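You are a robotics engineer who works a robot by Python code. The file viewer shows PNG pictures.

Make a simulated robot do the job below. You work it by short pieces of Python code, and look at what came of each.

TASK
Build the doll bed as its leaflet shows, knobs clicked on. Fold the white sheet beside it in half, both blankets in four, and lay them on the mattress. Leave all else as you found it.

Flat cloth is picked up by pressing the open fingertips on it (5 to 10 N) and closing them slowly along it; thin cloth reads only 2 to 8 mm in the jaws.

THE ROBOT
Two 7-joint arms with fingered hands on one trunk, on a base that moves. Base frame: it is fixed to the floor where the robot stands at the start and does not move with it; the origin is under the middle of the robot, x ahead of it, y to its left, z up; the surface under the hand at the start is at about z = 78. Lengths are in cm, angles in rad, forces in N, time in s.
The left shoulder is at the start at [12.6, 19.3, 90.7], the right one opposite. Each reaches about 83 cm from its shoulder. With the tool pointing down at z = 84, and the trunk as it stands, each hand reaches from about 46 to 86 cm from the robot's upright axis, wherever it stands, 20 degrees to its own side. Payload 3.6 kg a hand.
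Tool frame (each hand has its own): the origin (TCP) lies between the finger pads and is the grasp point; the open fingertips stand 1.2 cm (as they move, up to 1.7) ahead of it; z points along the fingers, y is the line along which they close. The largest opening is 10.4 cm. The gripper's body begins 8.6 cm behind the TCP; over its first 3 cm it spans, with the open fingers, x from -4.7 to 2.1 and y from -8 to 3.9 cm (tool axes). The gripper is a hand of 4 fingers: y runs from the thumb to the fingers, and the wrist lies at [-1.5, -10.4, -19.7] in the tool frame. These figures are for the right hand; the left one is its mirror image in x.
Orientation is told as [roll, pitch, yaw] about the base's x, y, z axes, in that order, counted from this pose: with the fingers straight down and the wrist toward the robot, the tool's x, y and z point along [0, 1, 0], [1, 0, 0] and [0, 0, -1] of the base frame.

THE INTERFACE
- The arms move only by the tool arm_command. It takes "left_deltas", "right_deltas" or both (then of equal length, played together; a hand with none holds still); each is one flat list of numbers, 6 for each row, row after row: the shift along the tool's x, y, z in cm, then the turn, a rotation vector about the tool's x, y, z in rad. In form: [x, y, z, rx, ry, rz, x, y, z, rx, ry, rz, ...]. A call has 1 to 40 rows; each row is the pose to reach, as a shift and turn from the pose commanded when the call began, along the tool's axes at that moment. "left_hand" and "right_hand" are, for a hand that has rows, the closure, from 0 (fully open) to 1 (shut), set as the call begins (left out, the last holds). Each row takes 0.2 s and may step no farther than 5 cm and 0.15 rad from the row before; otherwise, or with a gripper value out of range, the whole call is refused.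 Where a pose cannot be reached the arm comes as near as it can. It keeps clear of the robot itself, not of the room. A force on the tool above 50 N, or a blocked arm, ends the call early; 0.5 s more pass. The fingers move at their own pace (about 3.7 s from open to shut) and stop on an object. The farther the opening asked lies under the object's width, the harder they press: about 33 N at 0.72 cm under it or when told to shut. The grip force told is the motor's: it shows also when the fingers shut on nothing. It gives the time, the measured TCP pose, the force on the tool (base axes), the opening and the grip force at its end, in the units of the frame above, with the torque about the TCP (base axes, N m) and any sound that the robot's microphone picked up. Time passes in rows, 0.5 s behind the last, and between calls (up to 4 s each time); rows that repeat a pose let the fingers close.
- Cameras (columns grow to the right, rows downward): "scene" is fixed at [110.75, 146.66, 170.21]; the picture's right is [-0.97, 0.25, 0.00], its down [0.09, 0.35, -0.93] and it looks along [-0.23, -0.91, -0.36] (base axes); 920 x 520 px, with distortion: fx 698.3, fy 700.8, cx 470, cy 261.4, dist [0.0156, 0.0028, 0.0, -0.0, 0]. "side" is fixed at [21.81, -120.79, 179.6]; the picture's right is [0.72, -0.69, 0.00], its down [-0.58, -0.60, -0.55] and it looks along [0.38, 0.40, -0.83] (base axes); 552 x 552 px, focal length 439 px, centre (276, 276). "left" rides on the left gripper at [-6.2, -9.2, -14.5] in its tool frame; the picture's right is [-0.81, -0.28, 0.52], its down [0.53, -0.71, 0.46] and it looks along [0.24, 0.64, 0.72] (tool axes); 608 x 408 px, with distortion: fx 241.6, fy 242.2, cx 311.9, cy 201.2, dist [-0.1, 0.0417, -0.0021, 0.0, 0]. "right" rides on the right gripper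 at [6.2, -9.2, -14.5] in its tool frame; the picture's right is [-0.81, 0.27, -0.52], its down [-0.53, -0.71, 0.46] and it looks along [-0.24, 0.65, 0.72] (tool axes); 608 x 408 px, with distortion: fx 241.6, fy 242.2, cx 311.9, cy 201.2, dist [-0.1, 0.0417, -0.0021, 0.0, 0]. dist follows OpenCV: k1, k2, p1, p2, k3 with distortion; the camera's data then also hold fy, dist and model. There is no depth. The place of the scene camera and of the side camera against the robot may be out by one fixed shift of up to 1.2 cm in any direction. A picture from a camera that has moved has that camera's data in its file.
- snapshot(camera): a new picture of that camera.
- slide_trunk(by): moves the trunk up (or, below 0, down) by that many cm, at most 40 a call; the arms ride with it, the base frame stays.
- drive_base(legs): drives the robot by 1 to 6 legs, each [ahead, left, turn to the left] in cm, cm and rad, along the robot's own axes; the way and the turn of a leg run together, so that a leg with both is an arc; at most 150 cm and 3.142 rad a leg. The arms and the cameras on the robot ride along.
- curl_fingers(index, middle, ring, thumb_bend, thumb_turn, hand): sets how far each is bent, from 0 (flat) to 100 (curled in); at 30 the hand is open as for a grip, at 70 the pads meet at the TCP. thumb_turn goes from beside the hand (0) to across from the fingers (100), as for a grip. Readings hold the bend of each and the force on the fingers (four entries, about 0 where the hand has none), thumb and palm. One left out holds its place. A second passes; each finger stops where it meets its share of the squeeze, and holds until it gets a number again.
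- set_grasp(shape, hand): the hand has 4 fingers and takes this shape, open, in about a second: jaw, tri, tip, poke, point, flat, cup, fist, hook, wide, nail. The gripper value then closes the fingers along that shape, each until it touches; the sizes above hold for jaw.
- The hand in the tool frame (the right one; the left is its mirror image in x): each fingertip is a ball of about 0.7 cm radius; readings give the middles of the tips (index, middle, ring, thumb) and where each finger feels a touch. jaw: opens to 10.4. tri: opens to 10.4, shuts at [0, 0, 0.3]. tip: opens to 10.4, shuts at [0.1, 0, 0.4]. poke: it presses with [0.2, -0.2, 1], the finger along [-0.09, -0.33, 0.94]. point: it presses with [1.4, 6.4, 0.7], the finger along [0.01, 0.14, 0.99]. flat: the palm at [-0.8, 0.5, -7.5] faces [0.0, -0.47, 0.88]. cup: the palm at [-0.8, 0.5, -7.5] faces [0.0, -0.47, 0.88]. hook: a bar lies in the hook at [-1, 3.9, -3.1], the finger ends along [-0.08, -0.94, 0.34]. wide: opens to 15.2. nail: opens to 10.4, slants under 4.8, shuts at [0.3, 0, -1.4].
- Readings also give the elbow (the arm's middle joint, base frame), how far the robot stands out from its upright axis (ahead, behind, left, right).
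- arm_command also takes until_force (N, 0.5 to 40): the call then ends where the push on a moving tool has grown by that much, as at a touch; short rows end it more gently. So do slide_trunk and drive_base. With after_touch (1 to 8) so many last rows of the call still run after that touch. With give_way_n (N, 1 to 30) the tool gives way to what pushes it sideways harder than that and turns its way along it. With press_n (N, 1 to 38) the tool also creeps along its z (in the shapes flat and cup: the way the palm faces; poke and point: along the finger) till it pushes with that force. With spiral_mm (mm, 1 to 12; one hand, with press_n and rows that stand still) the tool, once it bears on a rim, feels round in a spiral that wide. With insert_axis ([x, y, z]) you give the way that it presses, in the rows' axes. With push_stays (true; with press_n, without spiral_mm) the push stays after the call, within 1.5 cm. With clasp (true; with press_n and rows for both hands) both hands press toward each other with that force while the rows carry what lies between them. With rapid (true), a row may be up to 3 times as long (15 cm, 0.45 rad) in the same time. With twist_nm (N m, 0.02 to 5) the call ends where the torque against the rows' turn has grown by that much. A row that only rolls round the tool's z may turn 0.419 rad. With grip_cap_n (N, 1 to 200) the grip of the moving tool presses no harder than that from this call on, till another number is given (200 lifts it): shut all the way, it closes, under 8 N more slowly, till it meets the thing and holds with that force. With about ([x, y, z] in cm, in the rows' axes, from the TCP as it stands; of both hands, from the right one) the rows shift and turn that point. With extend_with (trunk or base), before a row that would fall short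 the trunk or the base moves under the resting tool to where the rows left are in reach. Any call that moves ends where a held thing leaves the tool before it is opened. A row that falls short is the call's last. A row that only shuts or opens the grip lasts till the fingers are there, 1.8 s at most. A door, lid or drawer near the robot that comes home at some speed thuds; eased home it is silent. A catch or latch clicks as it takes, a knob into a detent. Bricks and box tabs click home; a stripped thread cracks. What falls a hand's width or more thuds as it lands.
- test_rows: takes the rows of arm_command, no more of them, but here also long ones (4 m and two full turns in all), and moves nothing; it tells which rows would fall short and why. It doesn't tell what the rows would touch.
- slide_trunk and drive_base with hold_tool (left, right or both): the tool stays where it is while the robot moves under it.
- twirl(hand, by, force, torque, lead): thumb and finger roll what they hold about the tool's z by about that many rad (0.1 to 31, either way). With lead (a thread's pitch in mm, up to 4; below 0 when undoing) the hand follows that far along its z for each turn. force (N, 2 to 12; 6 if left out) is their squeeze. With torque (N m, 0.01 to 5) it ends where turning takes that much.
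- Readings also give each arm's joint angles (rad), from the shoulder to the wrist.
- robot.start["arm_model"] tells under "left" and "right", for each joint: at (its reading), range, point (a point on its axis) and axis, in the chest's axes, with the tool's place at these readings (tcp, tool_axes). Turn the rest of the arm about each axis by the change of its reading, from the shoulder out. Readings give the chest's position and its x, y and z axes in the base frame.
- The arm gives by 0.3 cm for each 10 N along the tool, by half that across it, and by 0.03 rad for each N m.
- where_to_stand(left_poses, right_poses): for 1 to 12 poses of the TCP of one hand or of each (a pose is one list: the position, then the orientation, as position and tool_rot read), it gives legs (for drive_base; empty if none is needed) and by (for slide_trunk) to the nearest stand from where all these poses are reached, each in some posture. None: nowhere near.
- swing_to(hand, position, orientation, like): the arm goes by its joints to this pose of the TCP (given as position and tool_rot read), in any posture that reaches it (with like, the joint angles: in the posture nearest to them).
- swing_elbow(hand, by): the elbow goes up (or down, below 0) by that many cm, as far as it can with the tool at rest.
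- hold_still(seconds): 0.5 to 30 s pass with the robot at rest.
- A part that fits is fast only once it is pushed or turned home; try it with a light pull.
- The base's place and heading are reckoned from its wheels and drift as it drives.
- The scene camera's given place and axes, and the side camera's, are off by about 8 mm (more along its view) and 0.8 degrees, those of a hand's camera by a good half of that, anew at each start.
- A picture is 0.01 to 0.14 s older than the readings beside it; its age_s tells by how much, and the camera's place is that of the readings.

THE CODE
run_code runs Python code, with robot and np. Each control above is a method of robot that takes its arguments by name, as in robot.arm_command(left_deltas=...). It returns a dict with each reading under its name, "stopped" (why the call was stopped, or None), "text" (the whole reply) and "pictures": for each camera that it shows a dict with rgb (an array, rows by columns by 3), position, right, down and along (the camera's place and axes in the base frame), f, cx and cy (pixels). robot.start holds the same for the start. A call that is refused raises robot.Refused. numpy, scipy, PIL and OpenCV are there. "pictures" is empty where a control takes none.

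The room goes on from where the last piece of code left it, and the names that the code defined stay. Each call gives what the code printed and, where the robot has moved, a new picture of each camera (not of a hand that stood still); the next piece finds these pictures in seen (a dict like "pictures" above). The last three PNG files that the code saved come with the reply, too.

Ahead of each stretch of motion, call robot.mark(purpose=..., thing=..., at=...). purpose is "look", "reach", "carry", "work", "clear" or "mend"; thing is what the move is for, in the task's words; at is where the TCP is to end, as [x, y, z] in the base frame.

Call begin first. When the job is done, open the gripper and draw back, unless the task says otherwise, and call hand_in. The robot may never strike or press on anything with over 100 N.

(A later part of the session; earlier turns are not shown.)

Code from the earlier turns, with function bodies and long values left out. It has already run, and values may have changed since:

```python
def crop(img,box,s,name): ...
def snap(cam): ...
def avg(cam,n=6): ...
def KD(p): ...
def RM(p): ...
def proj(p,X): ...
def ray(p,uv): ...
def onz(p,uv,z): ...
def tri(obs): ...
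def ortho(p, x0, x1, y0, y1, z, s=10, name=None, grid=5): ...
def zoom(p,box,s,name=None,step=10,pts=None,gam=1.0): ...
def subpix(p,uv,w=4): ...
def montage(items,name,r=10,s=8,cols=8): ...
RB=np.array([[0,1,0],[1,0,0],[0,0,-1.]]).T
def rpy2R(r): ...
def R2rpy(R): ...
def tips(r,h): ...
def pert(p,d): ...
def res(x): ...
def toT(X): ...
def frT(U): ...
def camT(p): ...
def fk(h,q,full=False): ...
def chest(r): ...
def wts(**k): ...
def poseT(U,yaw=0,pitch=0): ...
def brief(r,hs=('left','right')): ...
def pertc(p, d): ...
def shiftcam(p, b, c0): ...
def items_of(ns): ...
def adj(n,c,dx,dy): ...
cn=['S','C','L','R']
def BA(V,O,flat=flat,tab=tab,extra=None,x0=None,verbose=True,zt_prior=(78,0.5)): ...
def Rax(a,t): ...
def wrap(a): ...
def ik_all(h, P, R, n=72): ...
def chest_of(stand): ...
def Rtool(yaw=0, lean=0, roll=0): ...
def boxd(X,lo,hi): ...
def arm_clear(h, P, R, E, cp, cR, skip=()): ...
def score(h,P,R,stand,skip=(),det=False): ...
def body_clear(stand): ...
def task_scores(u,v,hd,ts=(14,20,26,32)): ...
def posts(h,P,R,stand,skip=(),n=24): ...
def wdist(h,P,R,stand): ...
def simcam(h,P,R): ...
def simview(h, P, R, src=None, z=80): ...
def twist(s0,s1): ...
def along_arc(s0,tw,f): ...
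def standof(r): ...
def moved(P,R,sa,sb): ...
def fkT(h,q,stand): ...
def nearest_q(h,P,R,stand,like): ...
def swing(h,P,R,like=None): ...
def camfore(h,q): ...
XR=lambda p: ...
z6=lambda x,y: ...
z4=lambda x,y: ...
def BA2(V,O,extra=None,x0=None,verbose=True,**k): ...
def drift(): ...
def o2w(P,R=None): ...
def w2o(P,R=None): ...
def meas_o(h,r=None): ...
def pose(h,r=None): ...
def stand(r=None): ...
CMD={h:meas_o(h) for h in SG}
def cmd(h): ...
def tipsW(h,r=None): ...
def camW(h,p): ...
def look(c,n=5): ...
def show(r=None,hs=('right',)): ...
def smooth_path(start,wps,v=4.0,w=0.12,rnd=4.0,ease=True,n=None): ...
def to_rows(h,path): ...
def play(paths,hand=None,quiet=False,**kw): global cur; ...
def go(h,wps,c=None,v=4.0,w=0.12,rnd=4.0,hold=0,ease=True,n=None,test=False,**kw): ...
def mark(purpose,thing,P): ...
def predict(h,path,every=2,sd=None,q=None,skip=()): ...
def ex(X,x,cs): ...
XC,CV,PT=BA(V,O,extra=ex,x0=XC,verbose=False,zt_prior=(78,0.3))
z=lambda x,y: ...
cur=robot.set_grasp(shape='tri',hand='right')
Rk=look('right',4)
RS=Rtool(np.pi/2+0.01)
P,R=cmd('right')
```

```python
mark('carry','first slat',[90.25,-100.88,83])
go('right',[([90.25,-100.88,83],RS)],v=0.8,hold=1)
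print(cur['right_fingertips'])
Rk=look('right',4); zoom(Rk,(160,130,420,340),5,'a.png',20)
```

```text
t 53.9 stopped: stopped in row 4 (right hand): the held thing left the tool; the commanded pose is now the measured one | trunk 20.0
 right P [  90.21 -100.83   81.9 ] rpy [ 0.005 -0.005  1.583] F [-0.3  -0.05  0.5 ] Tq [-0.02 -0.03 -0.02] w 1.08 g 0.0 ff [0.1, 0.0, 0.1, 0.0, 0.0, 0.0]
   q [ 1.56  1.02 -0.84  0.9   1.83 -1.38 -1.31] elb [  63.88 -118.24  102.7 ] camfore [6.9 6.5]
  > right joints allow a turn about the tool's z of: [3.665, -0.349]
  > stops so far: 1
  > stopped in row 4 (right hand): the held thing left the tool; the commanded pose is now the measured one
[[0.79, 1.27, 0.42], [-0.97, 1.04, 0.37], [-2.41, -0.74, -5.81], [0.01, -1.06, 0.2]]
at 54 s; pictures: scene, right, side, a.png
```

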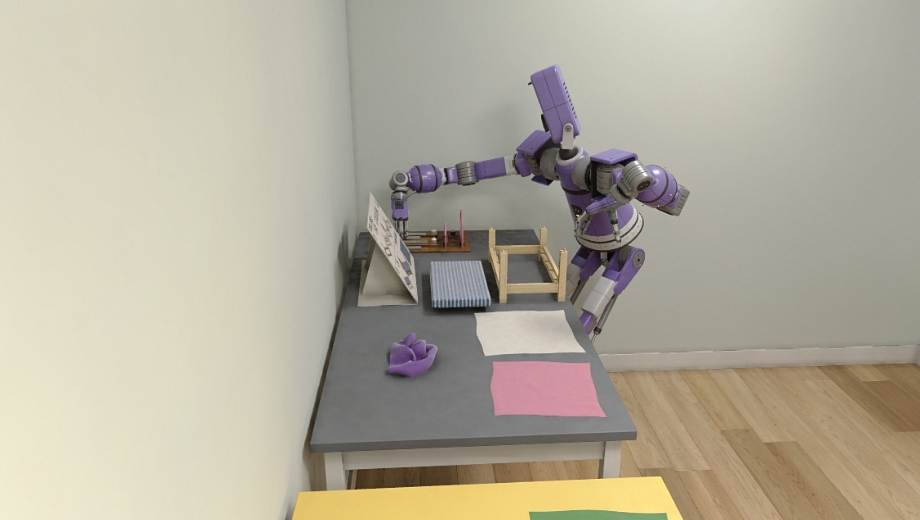

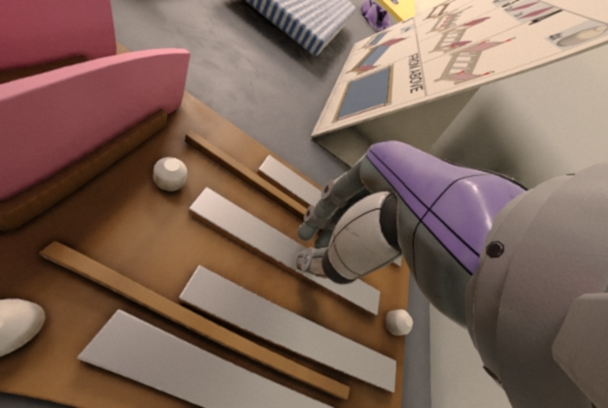

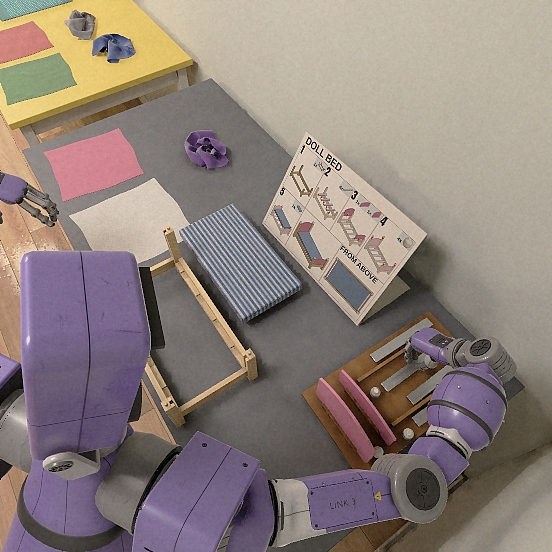

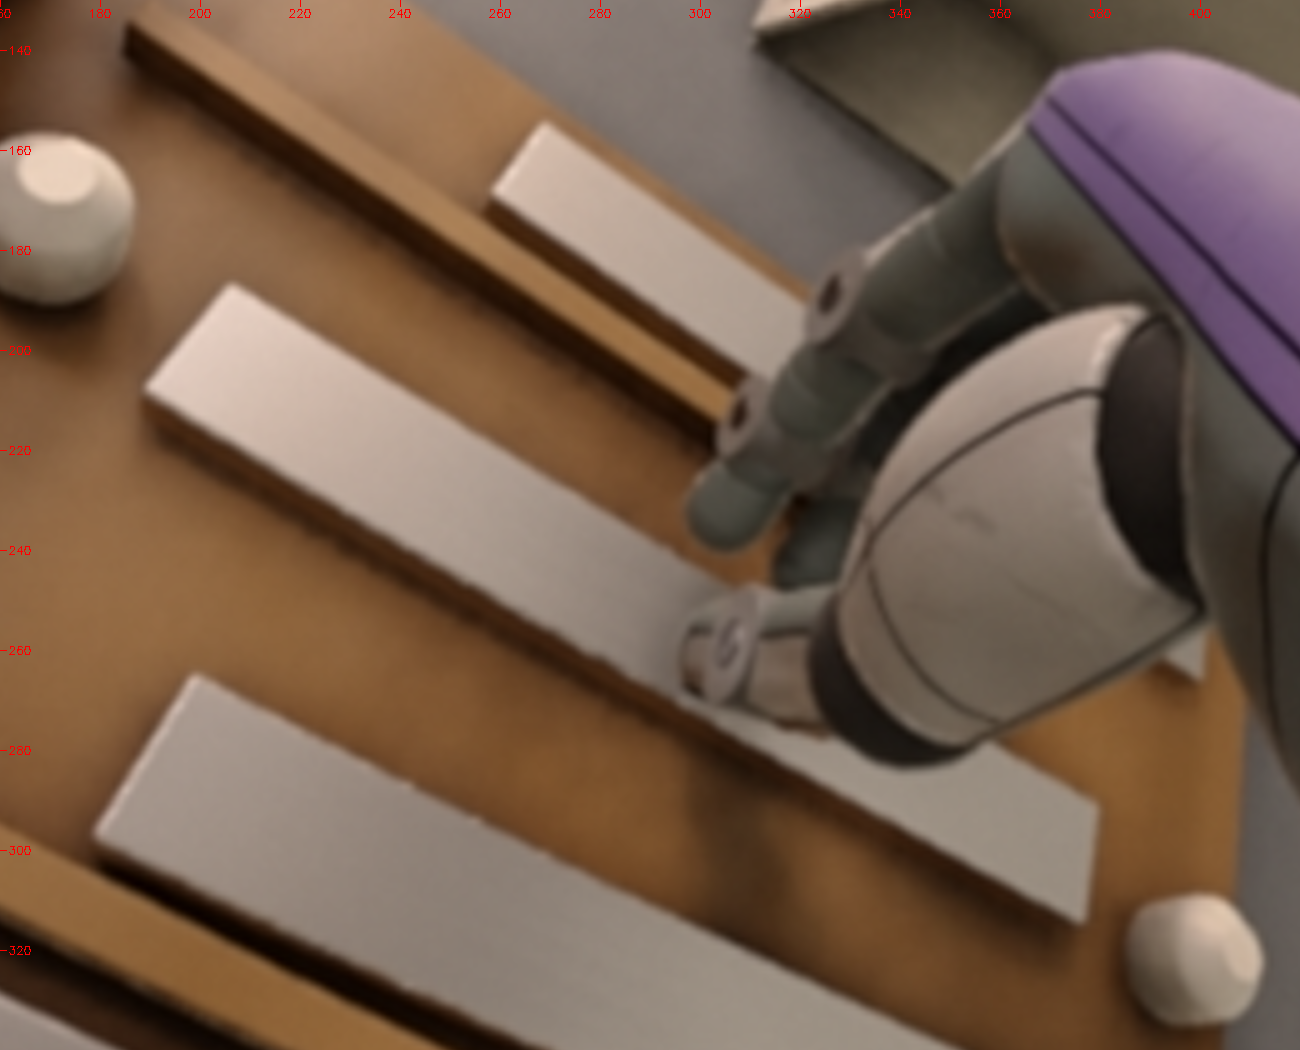

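```python
mark('mend','first slat',[90.25,-100,80])
CMD['right']=meas_o('right')
cur=robot.curl_fingers(index=72,middle=72,ring=95,thumb_bend=41,thumb_turn=100,hand='right'); show()
print(cur['right_fingertips'],cur['right_bend'])
Rk=look('right',6); zoom(Rk,(260,170,380,330),7,'a.png',10,pts=proj(Rk,tipsW('right')),gam=0.7)
ortho(Rk,76,104,-114,-90,79.55,30,'b.png',grid=2)
```

```text
t 55.4 stopped: None | trunk 20.0
 right P [  90.23 -100.83   81.9 ] rpy [ 0.005 -0.005  1.583] F [-0.12  0.08  0.6 ] Tq [-0.06 -0.01 -0.01] w 2.01 g 0.0 ff [0.0, 0.0, 0.1, 0.1, 0.0, 0.0]
   q [ 1.56  1.01 -0.84  0.9   1.83 -1.38 -1.31] elb [  63.88 -118.24  102.7 ] camfore [6.9 6.5]
  > left_mean force: [0.2, 0.26, 0.27]
  > right_mean force: [-0.12, 0.01, 0.35]
  > stops so far: 1
[[0.57, 0.14, 0.05], [-0.95, 0.34, 0.11], [-2.55, -1.2, -5.68], [0.2, -3.28, 0.49]] [72.0, 72.0, 96.0, 69.0, 99.0]
at 55 s; pictures: scene, right, side, a.png, b.png
```

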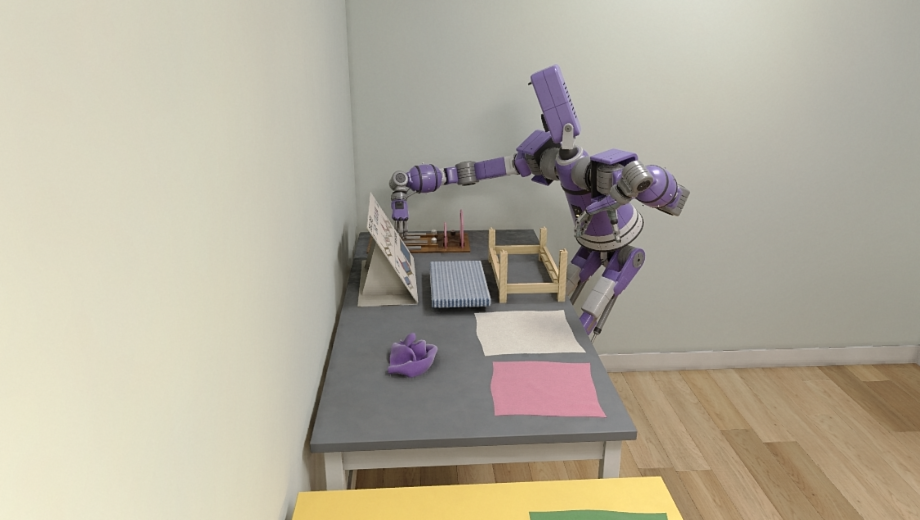

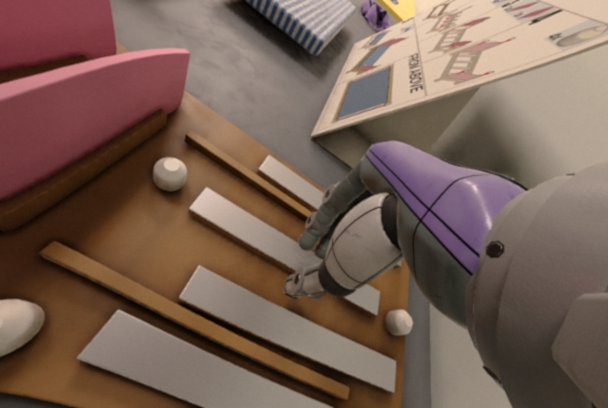

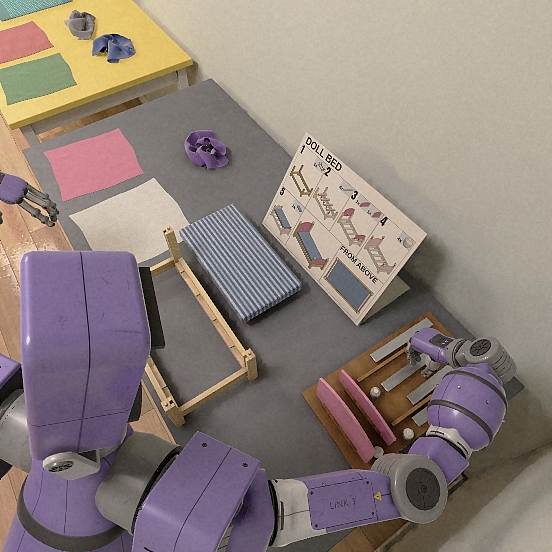

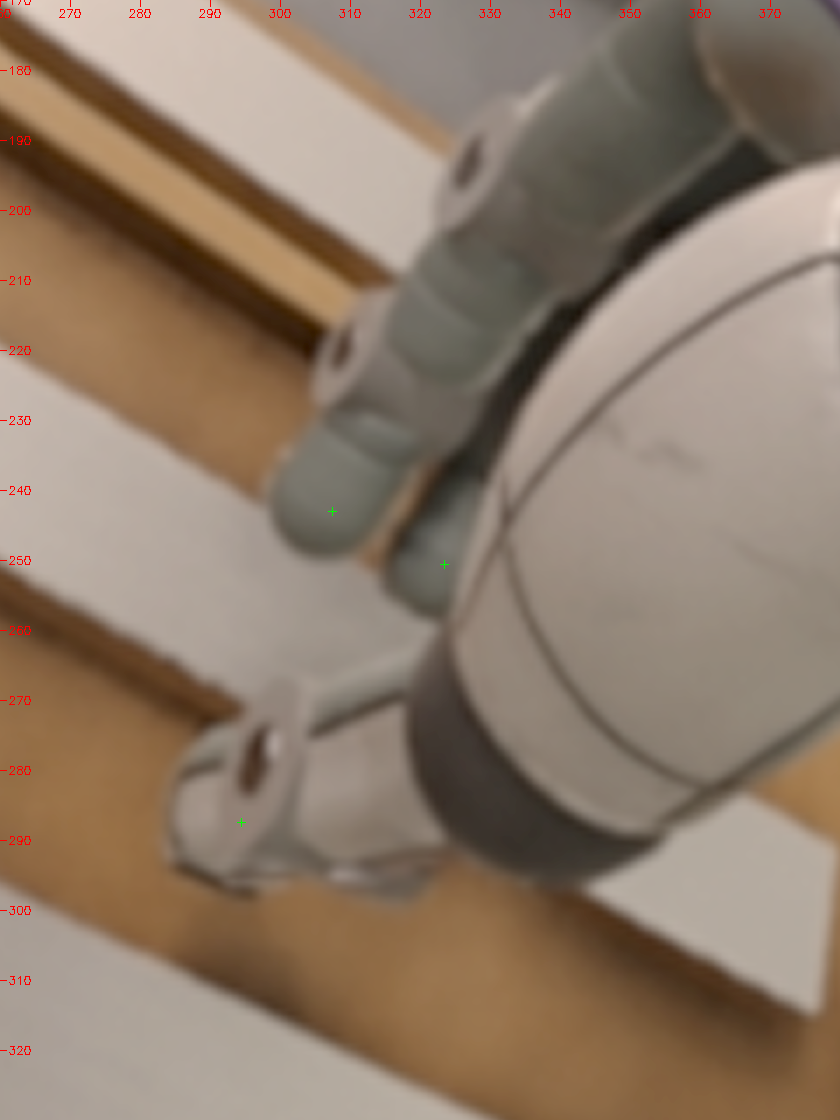

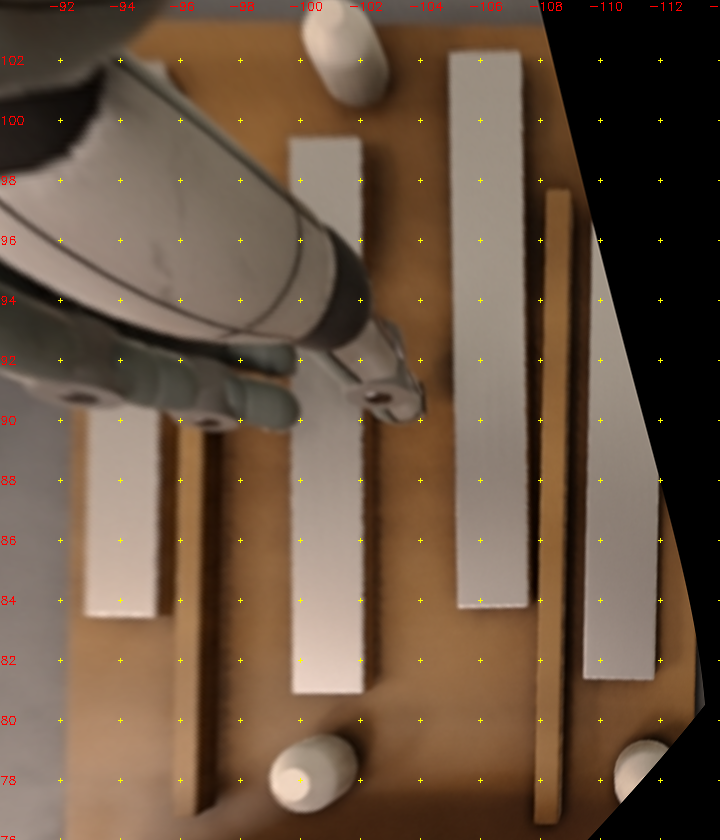

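```python
def toolcam(h):
    i=cn.index('L' if h=='left' else 'R'); return pertc(simcam(h,np.zeros(3),np.eye(3)),XC[6*i:6*i+6])
TC=toolcam('right')
def onx(p,uv,x):
    d=ray(p,[uv])[0]; o=p['position']; return o+d*(x-o[0])/d[0]
data=[('thumb open',(290.3,306),[0.01,-5.87,0.2]),('thumb tri 4.26',(299.3,283),[-0.01,-2.72,0.33]),('thumb tri 3.2',(299.8,278.5),[0.04,-2.71,0.29]),('thumb tri1.1',(305.5,258),[0.01,-1.06,0.2]),('thumb nail',(298.3,294),[0.22,-2.36,-1.5]),('thumb curl',(296.5,278.5),[0.2,-3.28,0.49]),
('index open',(323.5,183.3),[0.62,5.79,0.32]),('index tri 4.26',(313.5,197),[0.9,2.81,0.39]),('index tri 3.2',(311.5,200.5),[0.82,2.3,0.38]),('index 1.1',(307.5,212.5),[0.79,1.27,0.42]),('index curl',(309,219.3),[0.57,0.14,0.05])]
for nm,uv,t in data:
    s=nm
    for off in(0.7,0.9,1.1):
        X=onx(TC,uv,t[0]+off); d=np.array(t)-X; sg=1 if nm[0]=='t' else -1
        s+='  | len %.2f slant %.0f'%(np.hypot(d[1],d[2]),np.degrees(np.arctan2(sg*d[1],d[2])))
    print(s)
```

```text
thumb open  | len 1.45 slant -36  | len 1.80 slant -23  | len 2.20 slant -15
thumb tri 4.26  | len 1.63 slant 28  | len 2.14 slant 27  | len 2.65 slant 26
thumb tri 3.2  | len 1.43 slant 20  | len 1.95 slant 21  | len 2.47 slant 21
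thumb tri1.1  | len 1.07 slant 25  | len 1.62 slant 27  | len 2.17 slant 27
thumb nail  | len 2.22 slant 76  | len 2.53 slant 67  | len 2.89 slant 60
thumb curl  | len 1.41 slant -2  | len 1.91 slant 5  | len 2.43 slant 9
index open  | len 0.89 slant 11  | len 1.48 slant -16  | len 2.20 slant -27
index tri 4.26  | len 1.55 slant 69  | len 1.46 slant 38  | len 1.78 slant 12
index tri 3.2  | len 1.86 slant 85  | len 1.52 slant 60  | len 1.56 slant 30
index 1.1  | len 1.48 slant 79  | len 1.31 slant 49  | len 1.55 slant 19
index curl  | len 1.85 slant 83  | len 1.61 slant 61  | len 1.66 slant 36
at 55 s; pictures: none, as the robot has not moved
```

```python
cur=robot.curl_fingers(index=74,middle=75,thumb_bend=28,hand='right'); show()
print(cur['right_fingertips'],cur['right_bend'])
Rk=look('right',4); zoom(Rk,(260,170,380,330),7,'a.png',10,pts=proj(Rk,tipsW('right')),gam=0.7)
```

```text
t 56.7 stopped: None | trunk 20.0
 right P [  90.23 -100.83   81.9 ] rpy [ 0.005 -0.005  1.583] F [-0.31  0.05  0.5 ] Tq [-0.04 -0.04 -0.02] w 4.14 g 0.0 ff [0.0, 0.0, 0.0, 0.0, 0.1, 0.0]
   q [ 1.56  1.01 -0.84  0.9   1.83 -1.38 -1.31] elb [  63.88 -118.24  102.7 ] camfore [6.9 6.5]
  > left_mean force: [0.19, 0.25, 0.29]
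  > right_mean force: [-0.11, 0.02, 0.35]
  > stops so far: 1
[[0.63, -0.21, -0.18], [-1.04, -0.34, -0.47], [-2.43, -1.43, -5.42], [0.02, -5.82, 0.23]] [74.0, 75.0, 95.0, 33.0, 98.0]
at 57 s; pictures: scene, right, side, a.png
```

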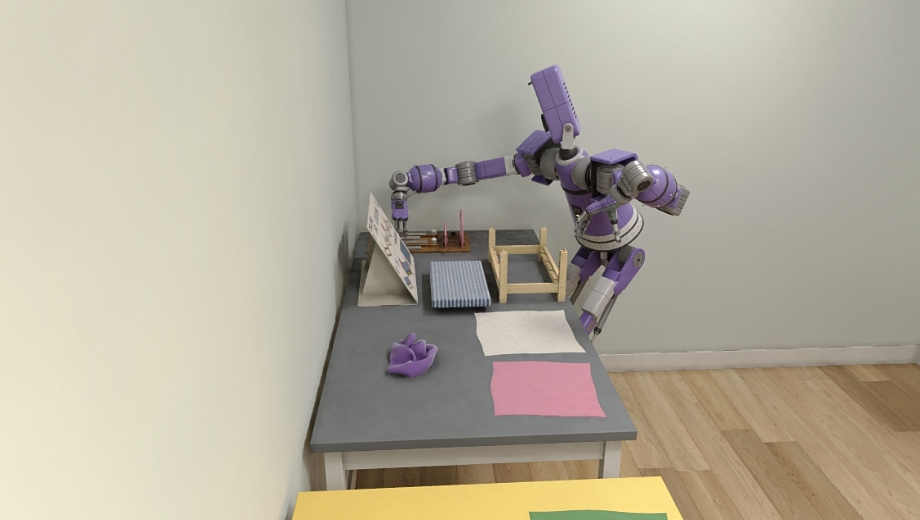

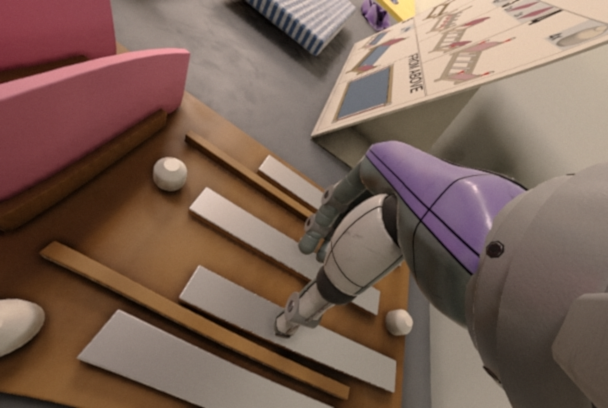

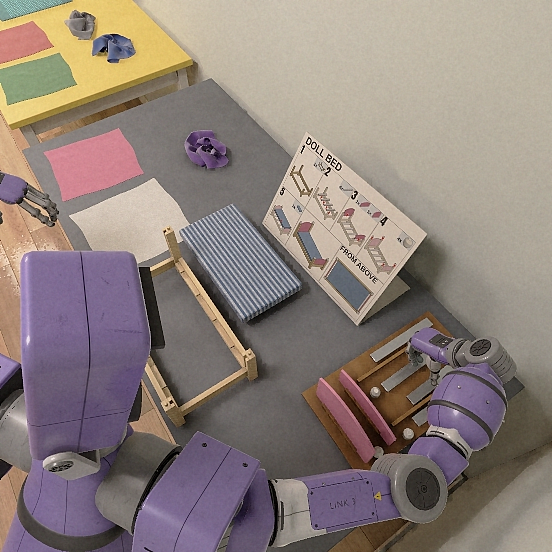

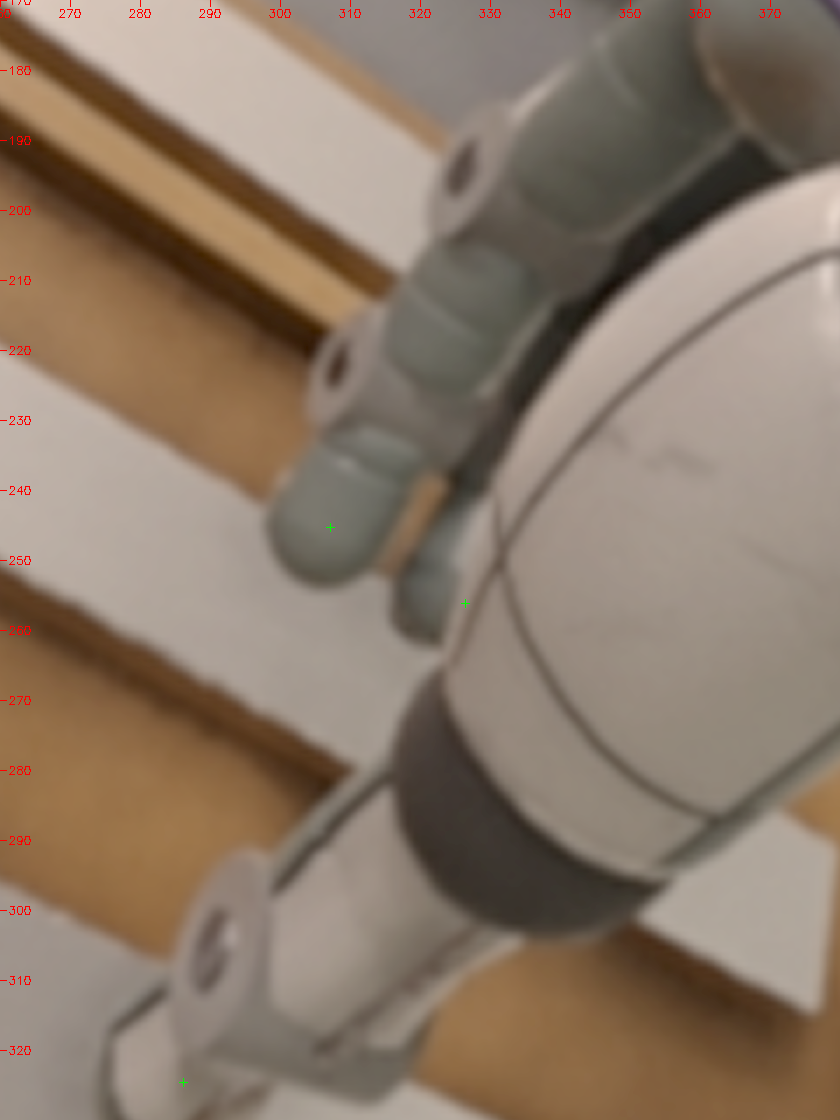

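```python
cur=robot.curl_fingers(middle=73.3,thumb_bend=35.5,hand='right')
ft=np.array(cur['right_fingertips']); print(ft,cur['right_bend'])
def level_pose(ft,slat_c,yaw,dh=0.1):
    f=ft[:2].mean(0); t=ft[3]; d=f-t; L=np.hypot(d[1],d[2])
    ang=np.arctan2(-d[2],d[1])+dh/L        # fingers to be turned down by this
    R=Rax([0,0,1],yaw)@RB@Rax([1,0,0],ang)
    e=R@np.array([0,d[1],d[2]]); e[2]=0; e/=np.linalg.norm(e)
    mid=np.array([(f[0]+t[0])/2,(f[1]+t[1])/2,(f[2]+t[2])/2])
    return np.array(slat_c)+e*(-0.08)-R@mid,R,L,ang
Pg,Rg,L,ang=level_pose(ft,[90.2,-100.85,79.6],np.pi/2+0.005); print(Pg,L,ang,Pg+ft@Rg.T)
```

```text
[[ 0.63 -0.21 -0.18]
 [-0.96  0.12 -0.14]
 [-2.43 -1.43 -5.42]
 [-0.02 -5.63  0.32]] [74.0, 73.0, 95.0, 35.0, 99.0]
[ 90.09 -98.1   79.39] 5.6055887291166835 0.10357315809452726 [[  89.46  -98.29   79.59]
 [  91.05  -97.96   79.51]
 [  92.53  -98.95   84.93]
 [  90.14 -103.73   79.65]]
at 58 s; pictures: scene, side
```

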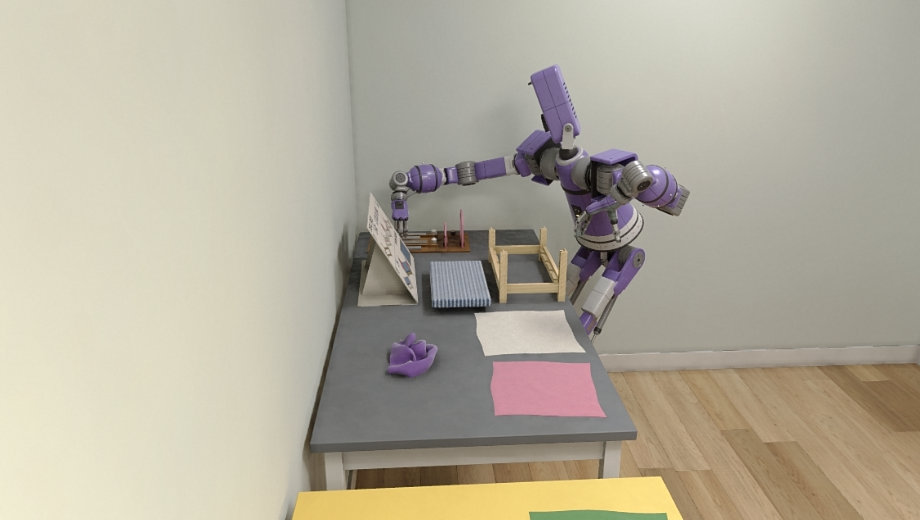

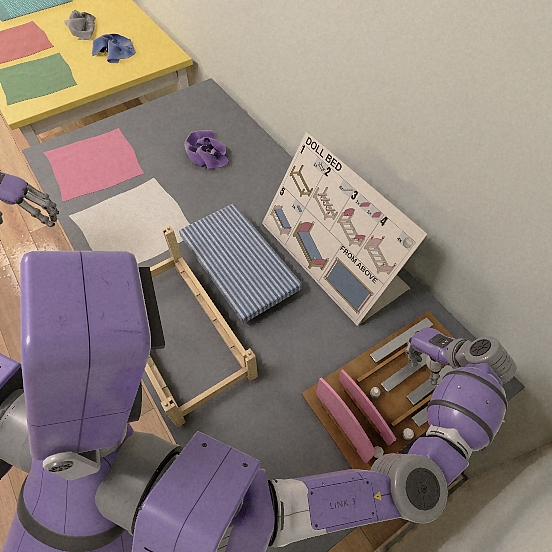

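```python
cur=robot.curl_fingers(index=73.5,middle=74,thumb_bend=45,hand='right')
ft=np.array(cur['right_fingertips']); print(ft,cur['right_bend'])
Pg,Rg,L,ang=level_pose(ft,[90.2,-100.85,79.6],np.pi/2+0.005); print(Pg,L,ang,Pg+ft@Rg.T)
Rk=look('right',4); zoom(Rk,(260,170,380,330),7,'a.png',10,pts=proj(Rk,tipsW('right')),gam=0.7)
```

```text
[[ 0.64 -0.03  0.01]
 [-1.04 -0.16 -0.42]
 [-2.43 -1.43 -5.42]
 [ 0.01 -4.14  0.3 ]] [73.0, 74.0, 95.0, 51.0, 100.0]
[ 90.09 -98.83  79.33] 4.076401599450182 0.14873429670827215 [[  89.46  -98.86   79.33]
 [  91.14  -98.92   79.77]
 [  92.53  -99.43   84.91]
 [  90.11 -102.97   79.65]]
at 59 s; pictures: scene, right, side, a.png
```

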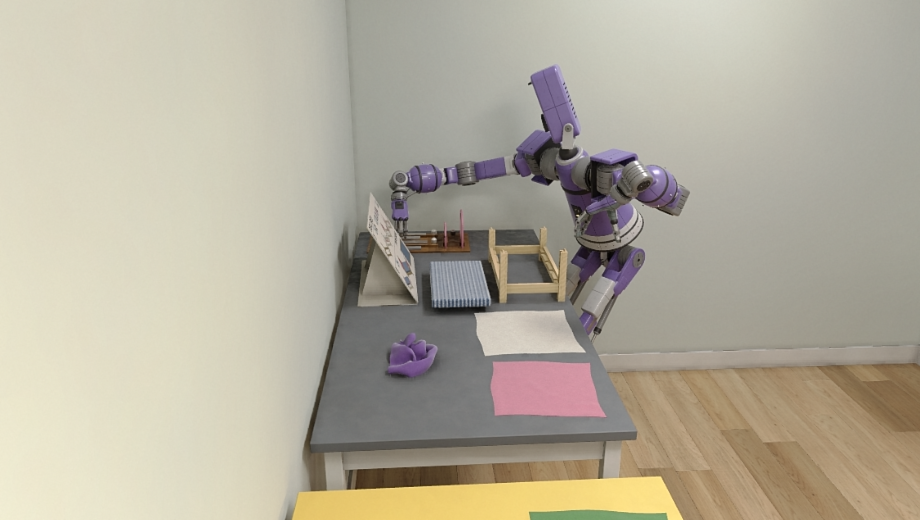

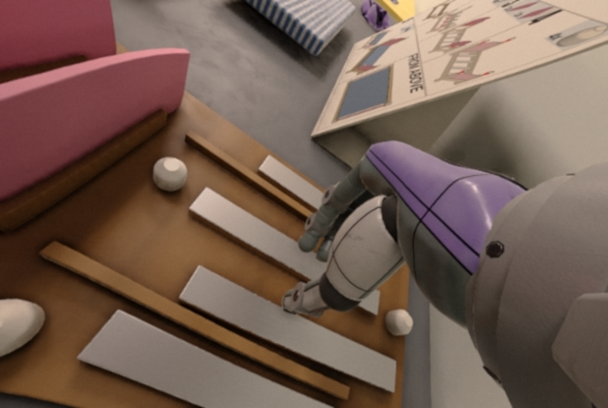

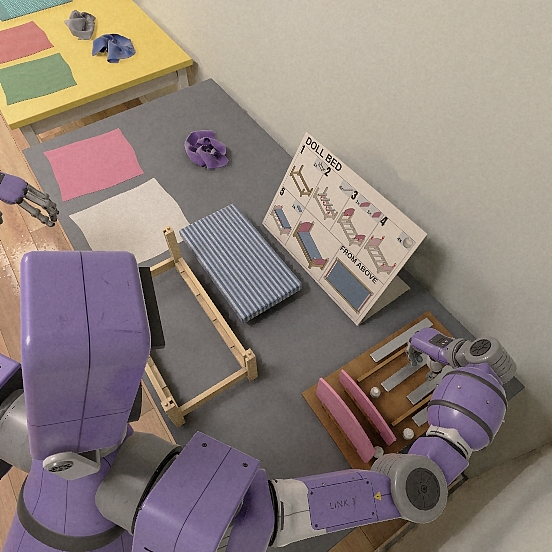

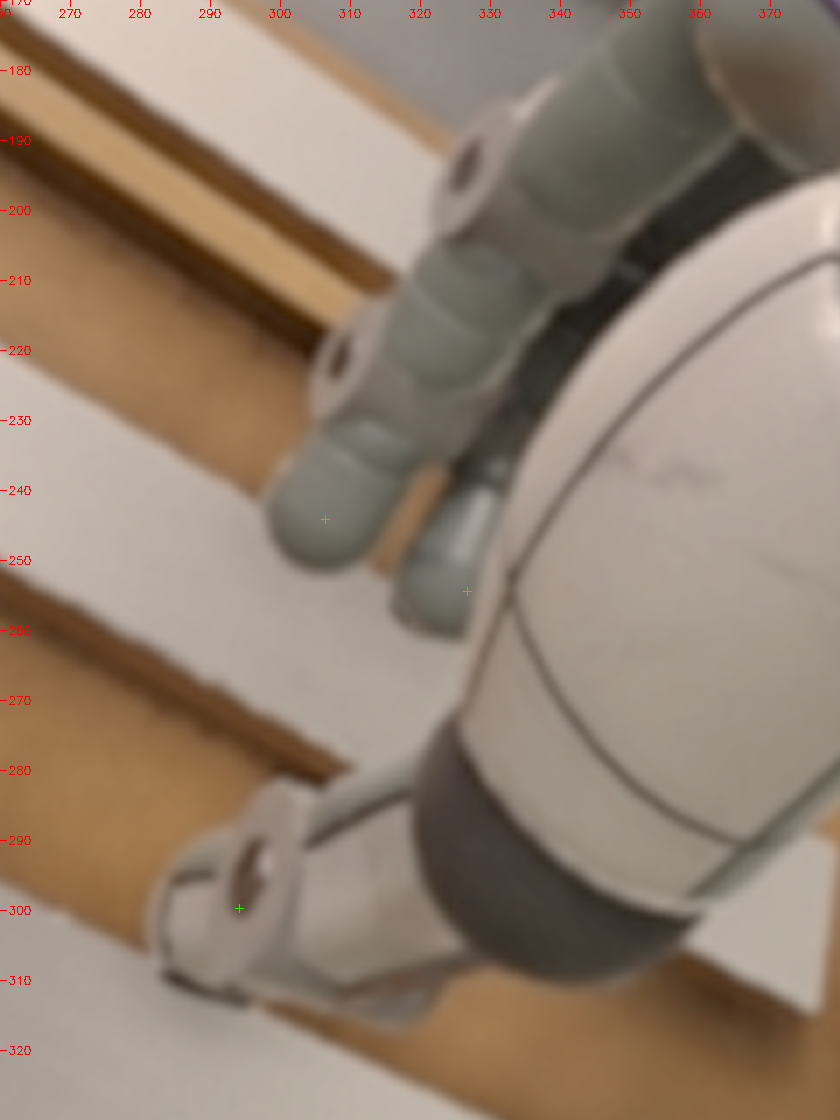

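```python
cur=robot.curl_fingers(index=73,middle=73,hand='right')
print(cur['right_fingertips'])
FT=np.array([[0.63,0.03,-0.02],[-0.98,0.1,-0.14],[-2.4,-1.4,-5.4],[0.02,-4.14,0.38]])
Pg,Rg,L,ang=level_pose(FT,[90.2,-100.9,79.6],np.pi/2+0.005); print(Pg,L,ang)
go('right',[(Pg+[0,0,1.3],Rg),(Pg+[0,0,-0.4],Rg)],v=0.35,w=0.03,rnd=0.5,ease=False,until_force=4)
print(tipsW('right'))
```

```text
[[0.64, -0.03, 0.01], [-1.01, 0.07, -0.21], [-2.43, -1.43, -5.42], [0.01, -4.14, 0.3]]
[ 90.11 -98.94  79.48] 4.230085696531455 0.13260049940024377
t 63.0 stopped: stopped in row 11 (right hand): the force on the tool changed by as much as was asked; the commanded pose now lies on the row's line, as far along as the tool got | trunk 20.0
 right P [ 90.12 -98.87  80.05] rpy [-0.002  0.134  1.572] F [0.26 0.25 3.4 ] Tq [-0.03 -0.07 -0.02] w 2.73 g 1.0 ff [0.0, 2.9, 0.0, 0.0, 0.0, 0.0]
   q [ 1.59  0.96 -0.91  0.95  1.68 -1.35 -1.18] elb [  64.52 -116.61  102.4 ] camfore [6.7 6.7]
  > right_touch: [-, [-0.97, 1.93, -0.06], -, -]
  > right joints allow a turn about the tool's z of: [3.491, -0.349]
  > stops so far: 1
  > stopped in row 11 (right hand): the force on the tool changed by as much as was asked; the commanded pose now lies on the row's line, as far along as the tool got
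[[  89.48  -98.9    80.04]
 [  91.12  -98.74   80.13]
 [  92.54  -99.56   85.62]
 [  90.11 -103.01   80.31]]
at 63 s; pictures: scene, right, side
```

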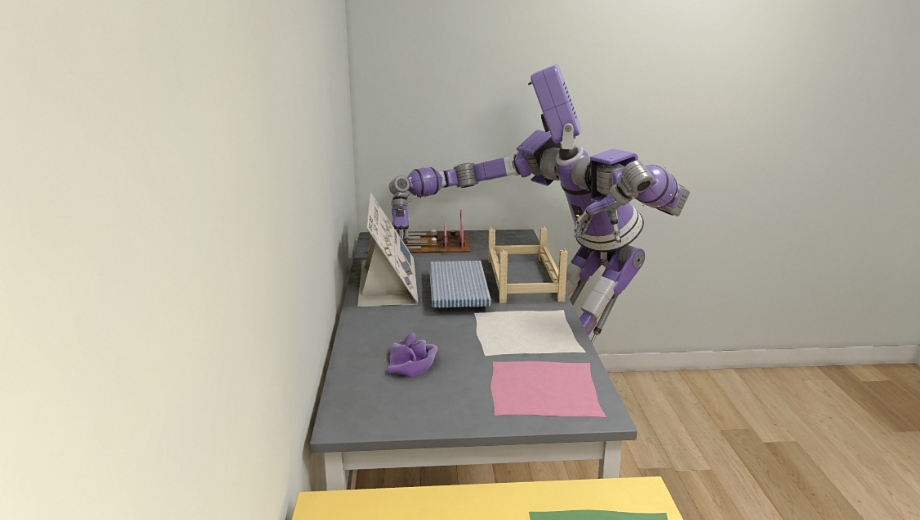

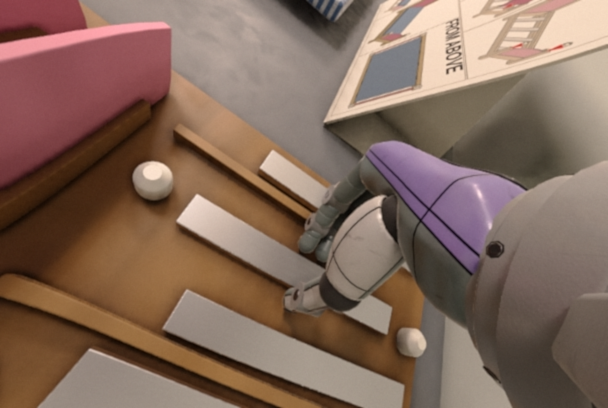

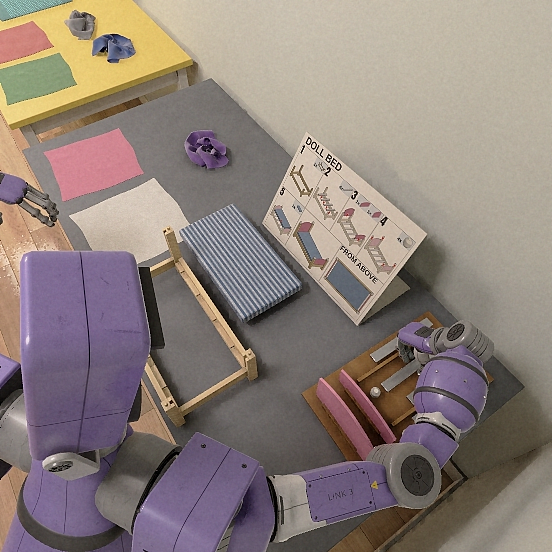

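```python
CMD['right']=meas_o('right'); P,R=cmd('right')
go('right',[(P+[0,-0.3,0.0],Rg),(P+[0,-0.85,-0.22],Rg),(P+[0,-0.85,-1.0],Rg)],v=0.2,rnd=0.1,ease=False,until_force=4)
print(tipsW('right'))
Rk=look('right',4); zoom(Rk,(160,170,400,350),5,'a.png',10,pts=proj(Rk,tipsW('right')),gam=0.8)
```

```text
t 65.3 stopped: stopped in row 9 (right hand): the force on the tool changed by as much as was asked; the commanded pose now lies on the row's line, as far along as the tool got | trunk 20.0
 right P [ 90.13 -99.81  79.58] rpy [0.    0.136 1.572] F [-0.06 -0.21  1.1 ] Tq [-0.06 -0.05 -0.03] w 2.76 g 0.6 ff [0.4, 0.5, 0.1, 0.0, 0.0, 0.0]
   q [ 1.58  0.97 -0.9   0.94  1.68 -1.35 -1.21] elb [  64.35 -116.84  102.2 ] camfore [6.7 6.7]
  > right_touch: [[0.97, -0.08, 0.76], [-0.93, 2.8, -0.68], -, -]
  > right joints allow a turn about the tool's z of: [3.491, -0.349]
  > stops so far: 1
  > stopped in row 9 (right hand): the force on the tool changed by as much as was asked; the commanded pose now lies on the row's line, as far along as the tool got
[[  89.46  -99.75   79.58]
 [  91.18  -99.63   79.59]
 [  92.56 -100.49   85.14]
 [  90.12 -103.96   79.84]]
at 65 s; pictures: scene, right, side, a.png
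```

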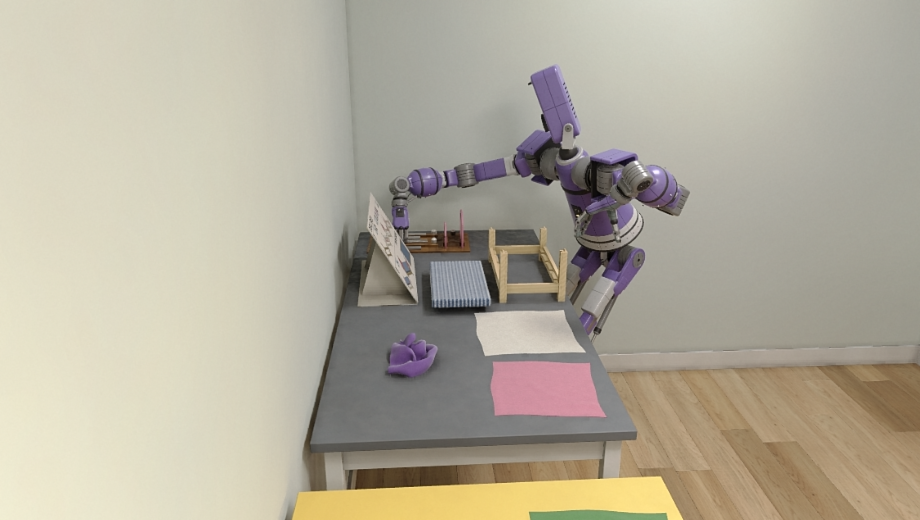

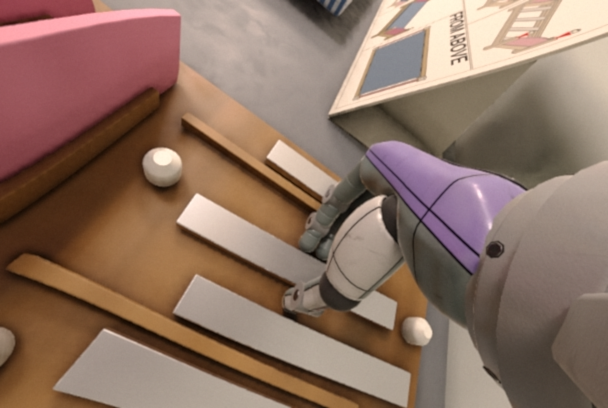

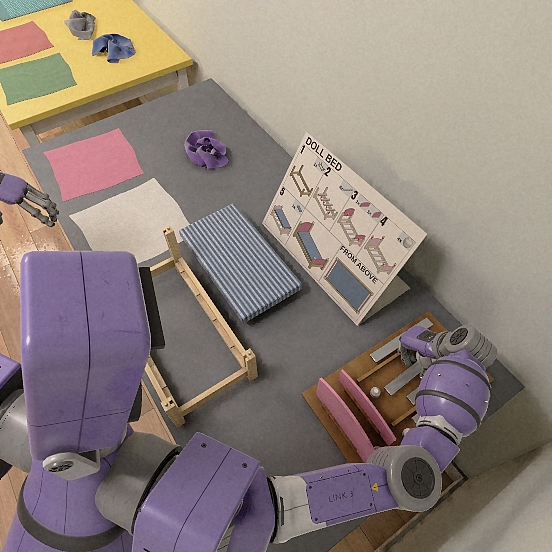

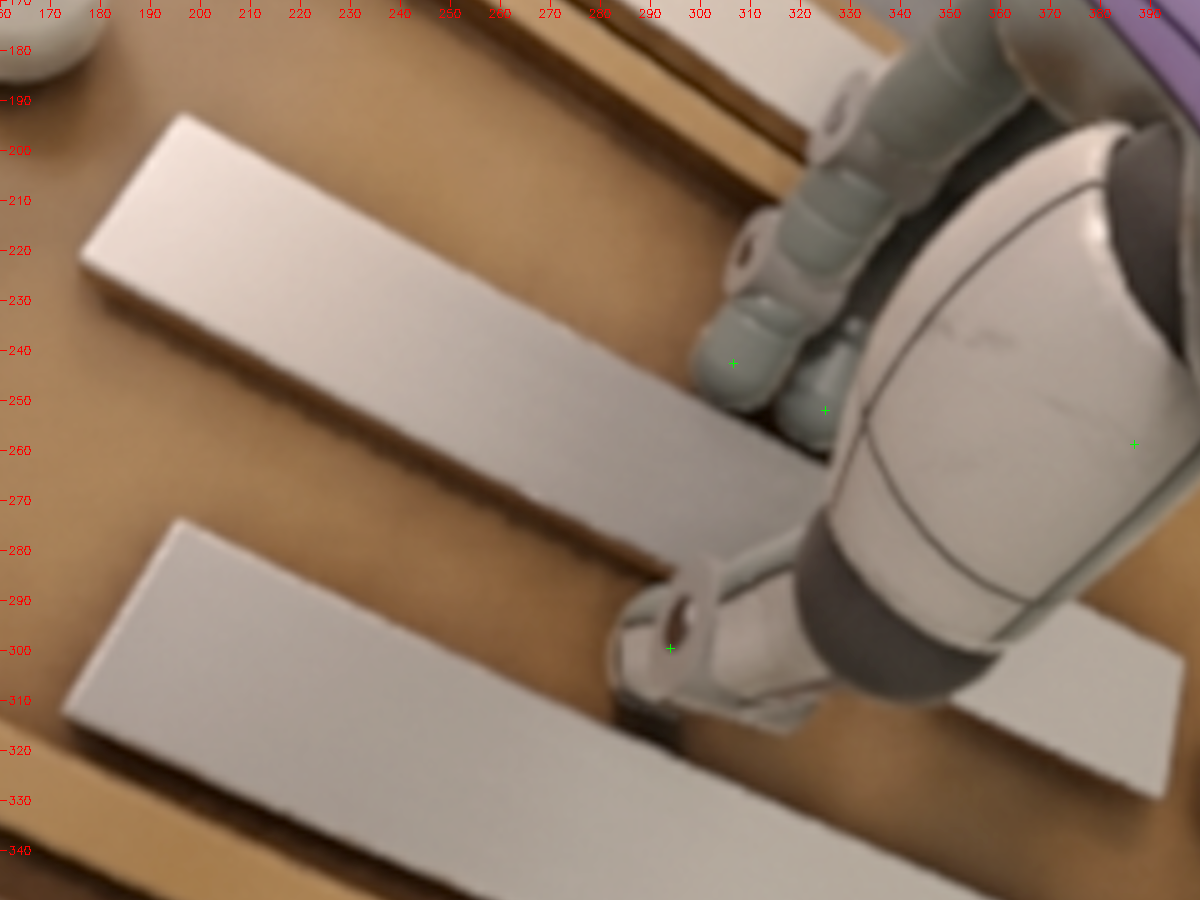

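```python
CMD['right']=meas_o('right'); P,R=cmd('right')
R2_=Rax([0,0,1],np.pi/2+0.005)@RB@Rax([1,0,0],0.045)
go('right',[(P+[0,0,-0.05],R2_)],n=5,ease=False,until_force=4)
print(tipsW('right'))
cur=robot.curl_fingers(thumb_bend=62,hand='right'); show(); print(tipsW('right'),cur['right_fingertips'])
```

```text
t 67.2 stopped: stopped in row 5 (right hand): the force on the tool changed by as much as was asked; the commanded pose now lies on the row's line, as far along as the tool got | trunk 20.0
 right P [ 90.12 -99.81  79.73] rpy [0.005 0.045 1.58 ] F [0.08 0.72 1.5 ] Tq [-0.11  0.02  0.  ] w 2.70 g 0.4 ff [0.0, 0.0, 0.1, 0.0, 0.8, 0.0]
   q [ 1.54  0.98 -0.85  0.9   1.76 -1.35 -1.28] elb [  64.03 -117.3   101.9 ] camfore [6.7 6.7]
  > right_touch: [-, -, -, [0.27, -4.64, 1.08]]
  > right joints allow a turn about the tool's z of: [3.491, -0.349]
  > stops so far: 1
  > stopped in row 5 (right hand): the force on the tool changed by as much as was asked; the commanded pose now lies on the row's line, as far along as the tool got
[[  89.57  -99.83   79.8 ]
 [  91.15  -99.44   79.83]
 [  92.59 -100.98   85.2 ]
 [  90.14 -103.98   79.61]]
t 68.5 stopped: None | trunk 20.0
 right P [ 90.17 -99.83  79.82] rpy [0.003 0.044 1.578] F [0.75 0.33 4.1 ] Tq [-0.18 -0.03  0.02] w 2.04 g 3.2 ff [2.0, 0.1, 0.1, 0.0, 4.2, 0.1]
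   q [ 1.54  0.98 -0.85  0.9   1.76 -1.35 -1.28] elb [  64.03 -117.3   101.9 ] camfore [6.7 6.7]
  > left_mean force: [0.12, 0.11, 0.15]
  > right_mean force: [-0.35, -0.28, 2.69]
  > right_touch: [[0.51, -0.3, 0.27], -, -, [-0.05, -3.15, 0.72]]
  > stops so far: 1
[[  89.62  -99.61   79.81]
 [  91.14  -99.4    79.79]
 [  92.63 -101.     85.29]
 [  90.43 -103.12   79.59]] [[0.55, 0.22, 0.0], [-0.97, 0.42, 0.01], [-2.43, -1.43, -5.42], [-0.24, -3.28, 0.37]]
at 69 s; pictures: scene, right, side
```

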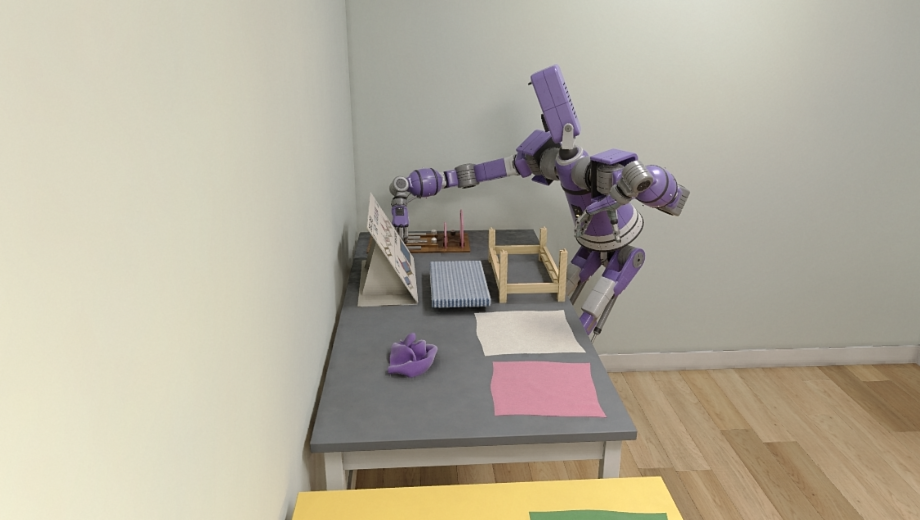

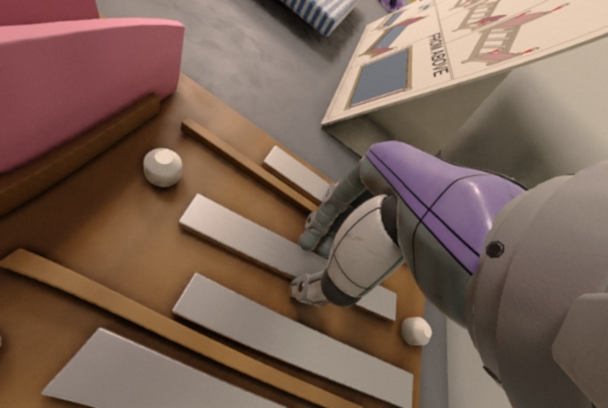

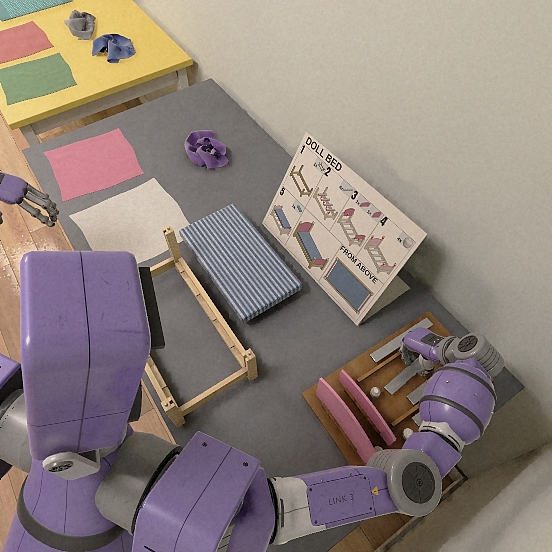

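```python
P,R=pose('right'); tt=np.array([0,-3.3,0.4]); Tw=P+R@tt
R2_=Rax([0,0,1],np.pi/2+0.005)@RB@Rax([1,0,0],0.115)
go('right',[(Tw-R2_@tt+[0,0,-0.1],R2_)],n=4,ease=False,hold=1)
print(tipsW('right'),cur['right_fingertips'])
```

```text
t 69.7 stopped: stopped in row 2 (right hand): the held thing left the tool; the commanded pose is now the measured one | trunk 20.0
 right P [ 90.12 -99.82  79.83] rpy [0.005 0.068 1.578] F [-0.05  0.3   1.3 ] Tq [-0.07  0.03 -0.04] w 1.95 g 3.7 ff [3.4, 0.1, 0.0, 0.0, 3.5, 0.0]
   q [ 1.55  0.98 -0.86  0.91  1.74 -1.35 -1.26] elb [  64.11 -117.19  102.  ] camfore [6.7 6.6]
  > right_touch: [[0.49, -0.33, 0.38], -, -, [-0.35, -2.62, 0.5]]
  > right joints allow a turn about the tool's z of: [3.491, -0.349]
  > stops so far: 1
  > stopped in row 2 (right hand): the held thing left the tool; the commanded pose is now the measured one
[[  89.66  -99.72   79.78]
 [  91.09  -99.4    79.79]
 [  92.59 -100.87   85.32]
 [  90.41 -103.09   79.7 ]] [[0.46, 0.11, 0.04], [-0.97, 0.42, 0.01], [-2.43, -1.43, -5.42], [-0.27, -3.25, 0.35]]
at 70 s; pictures: scene, side
```

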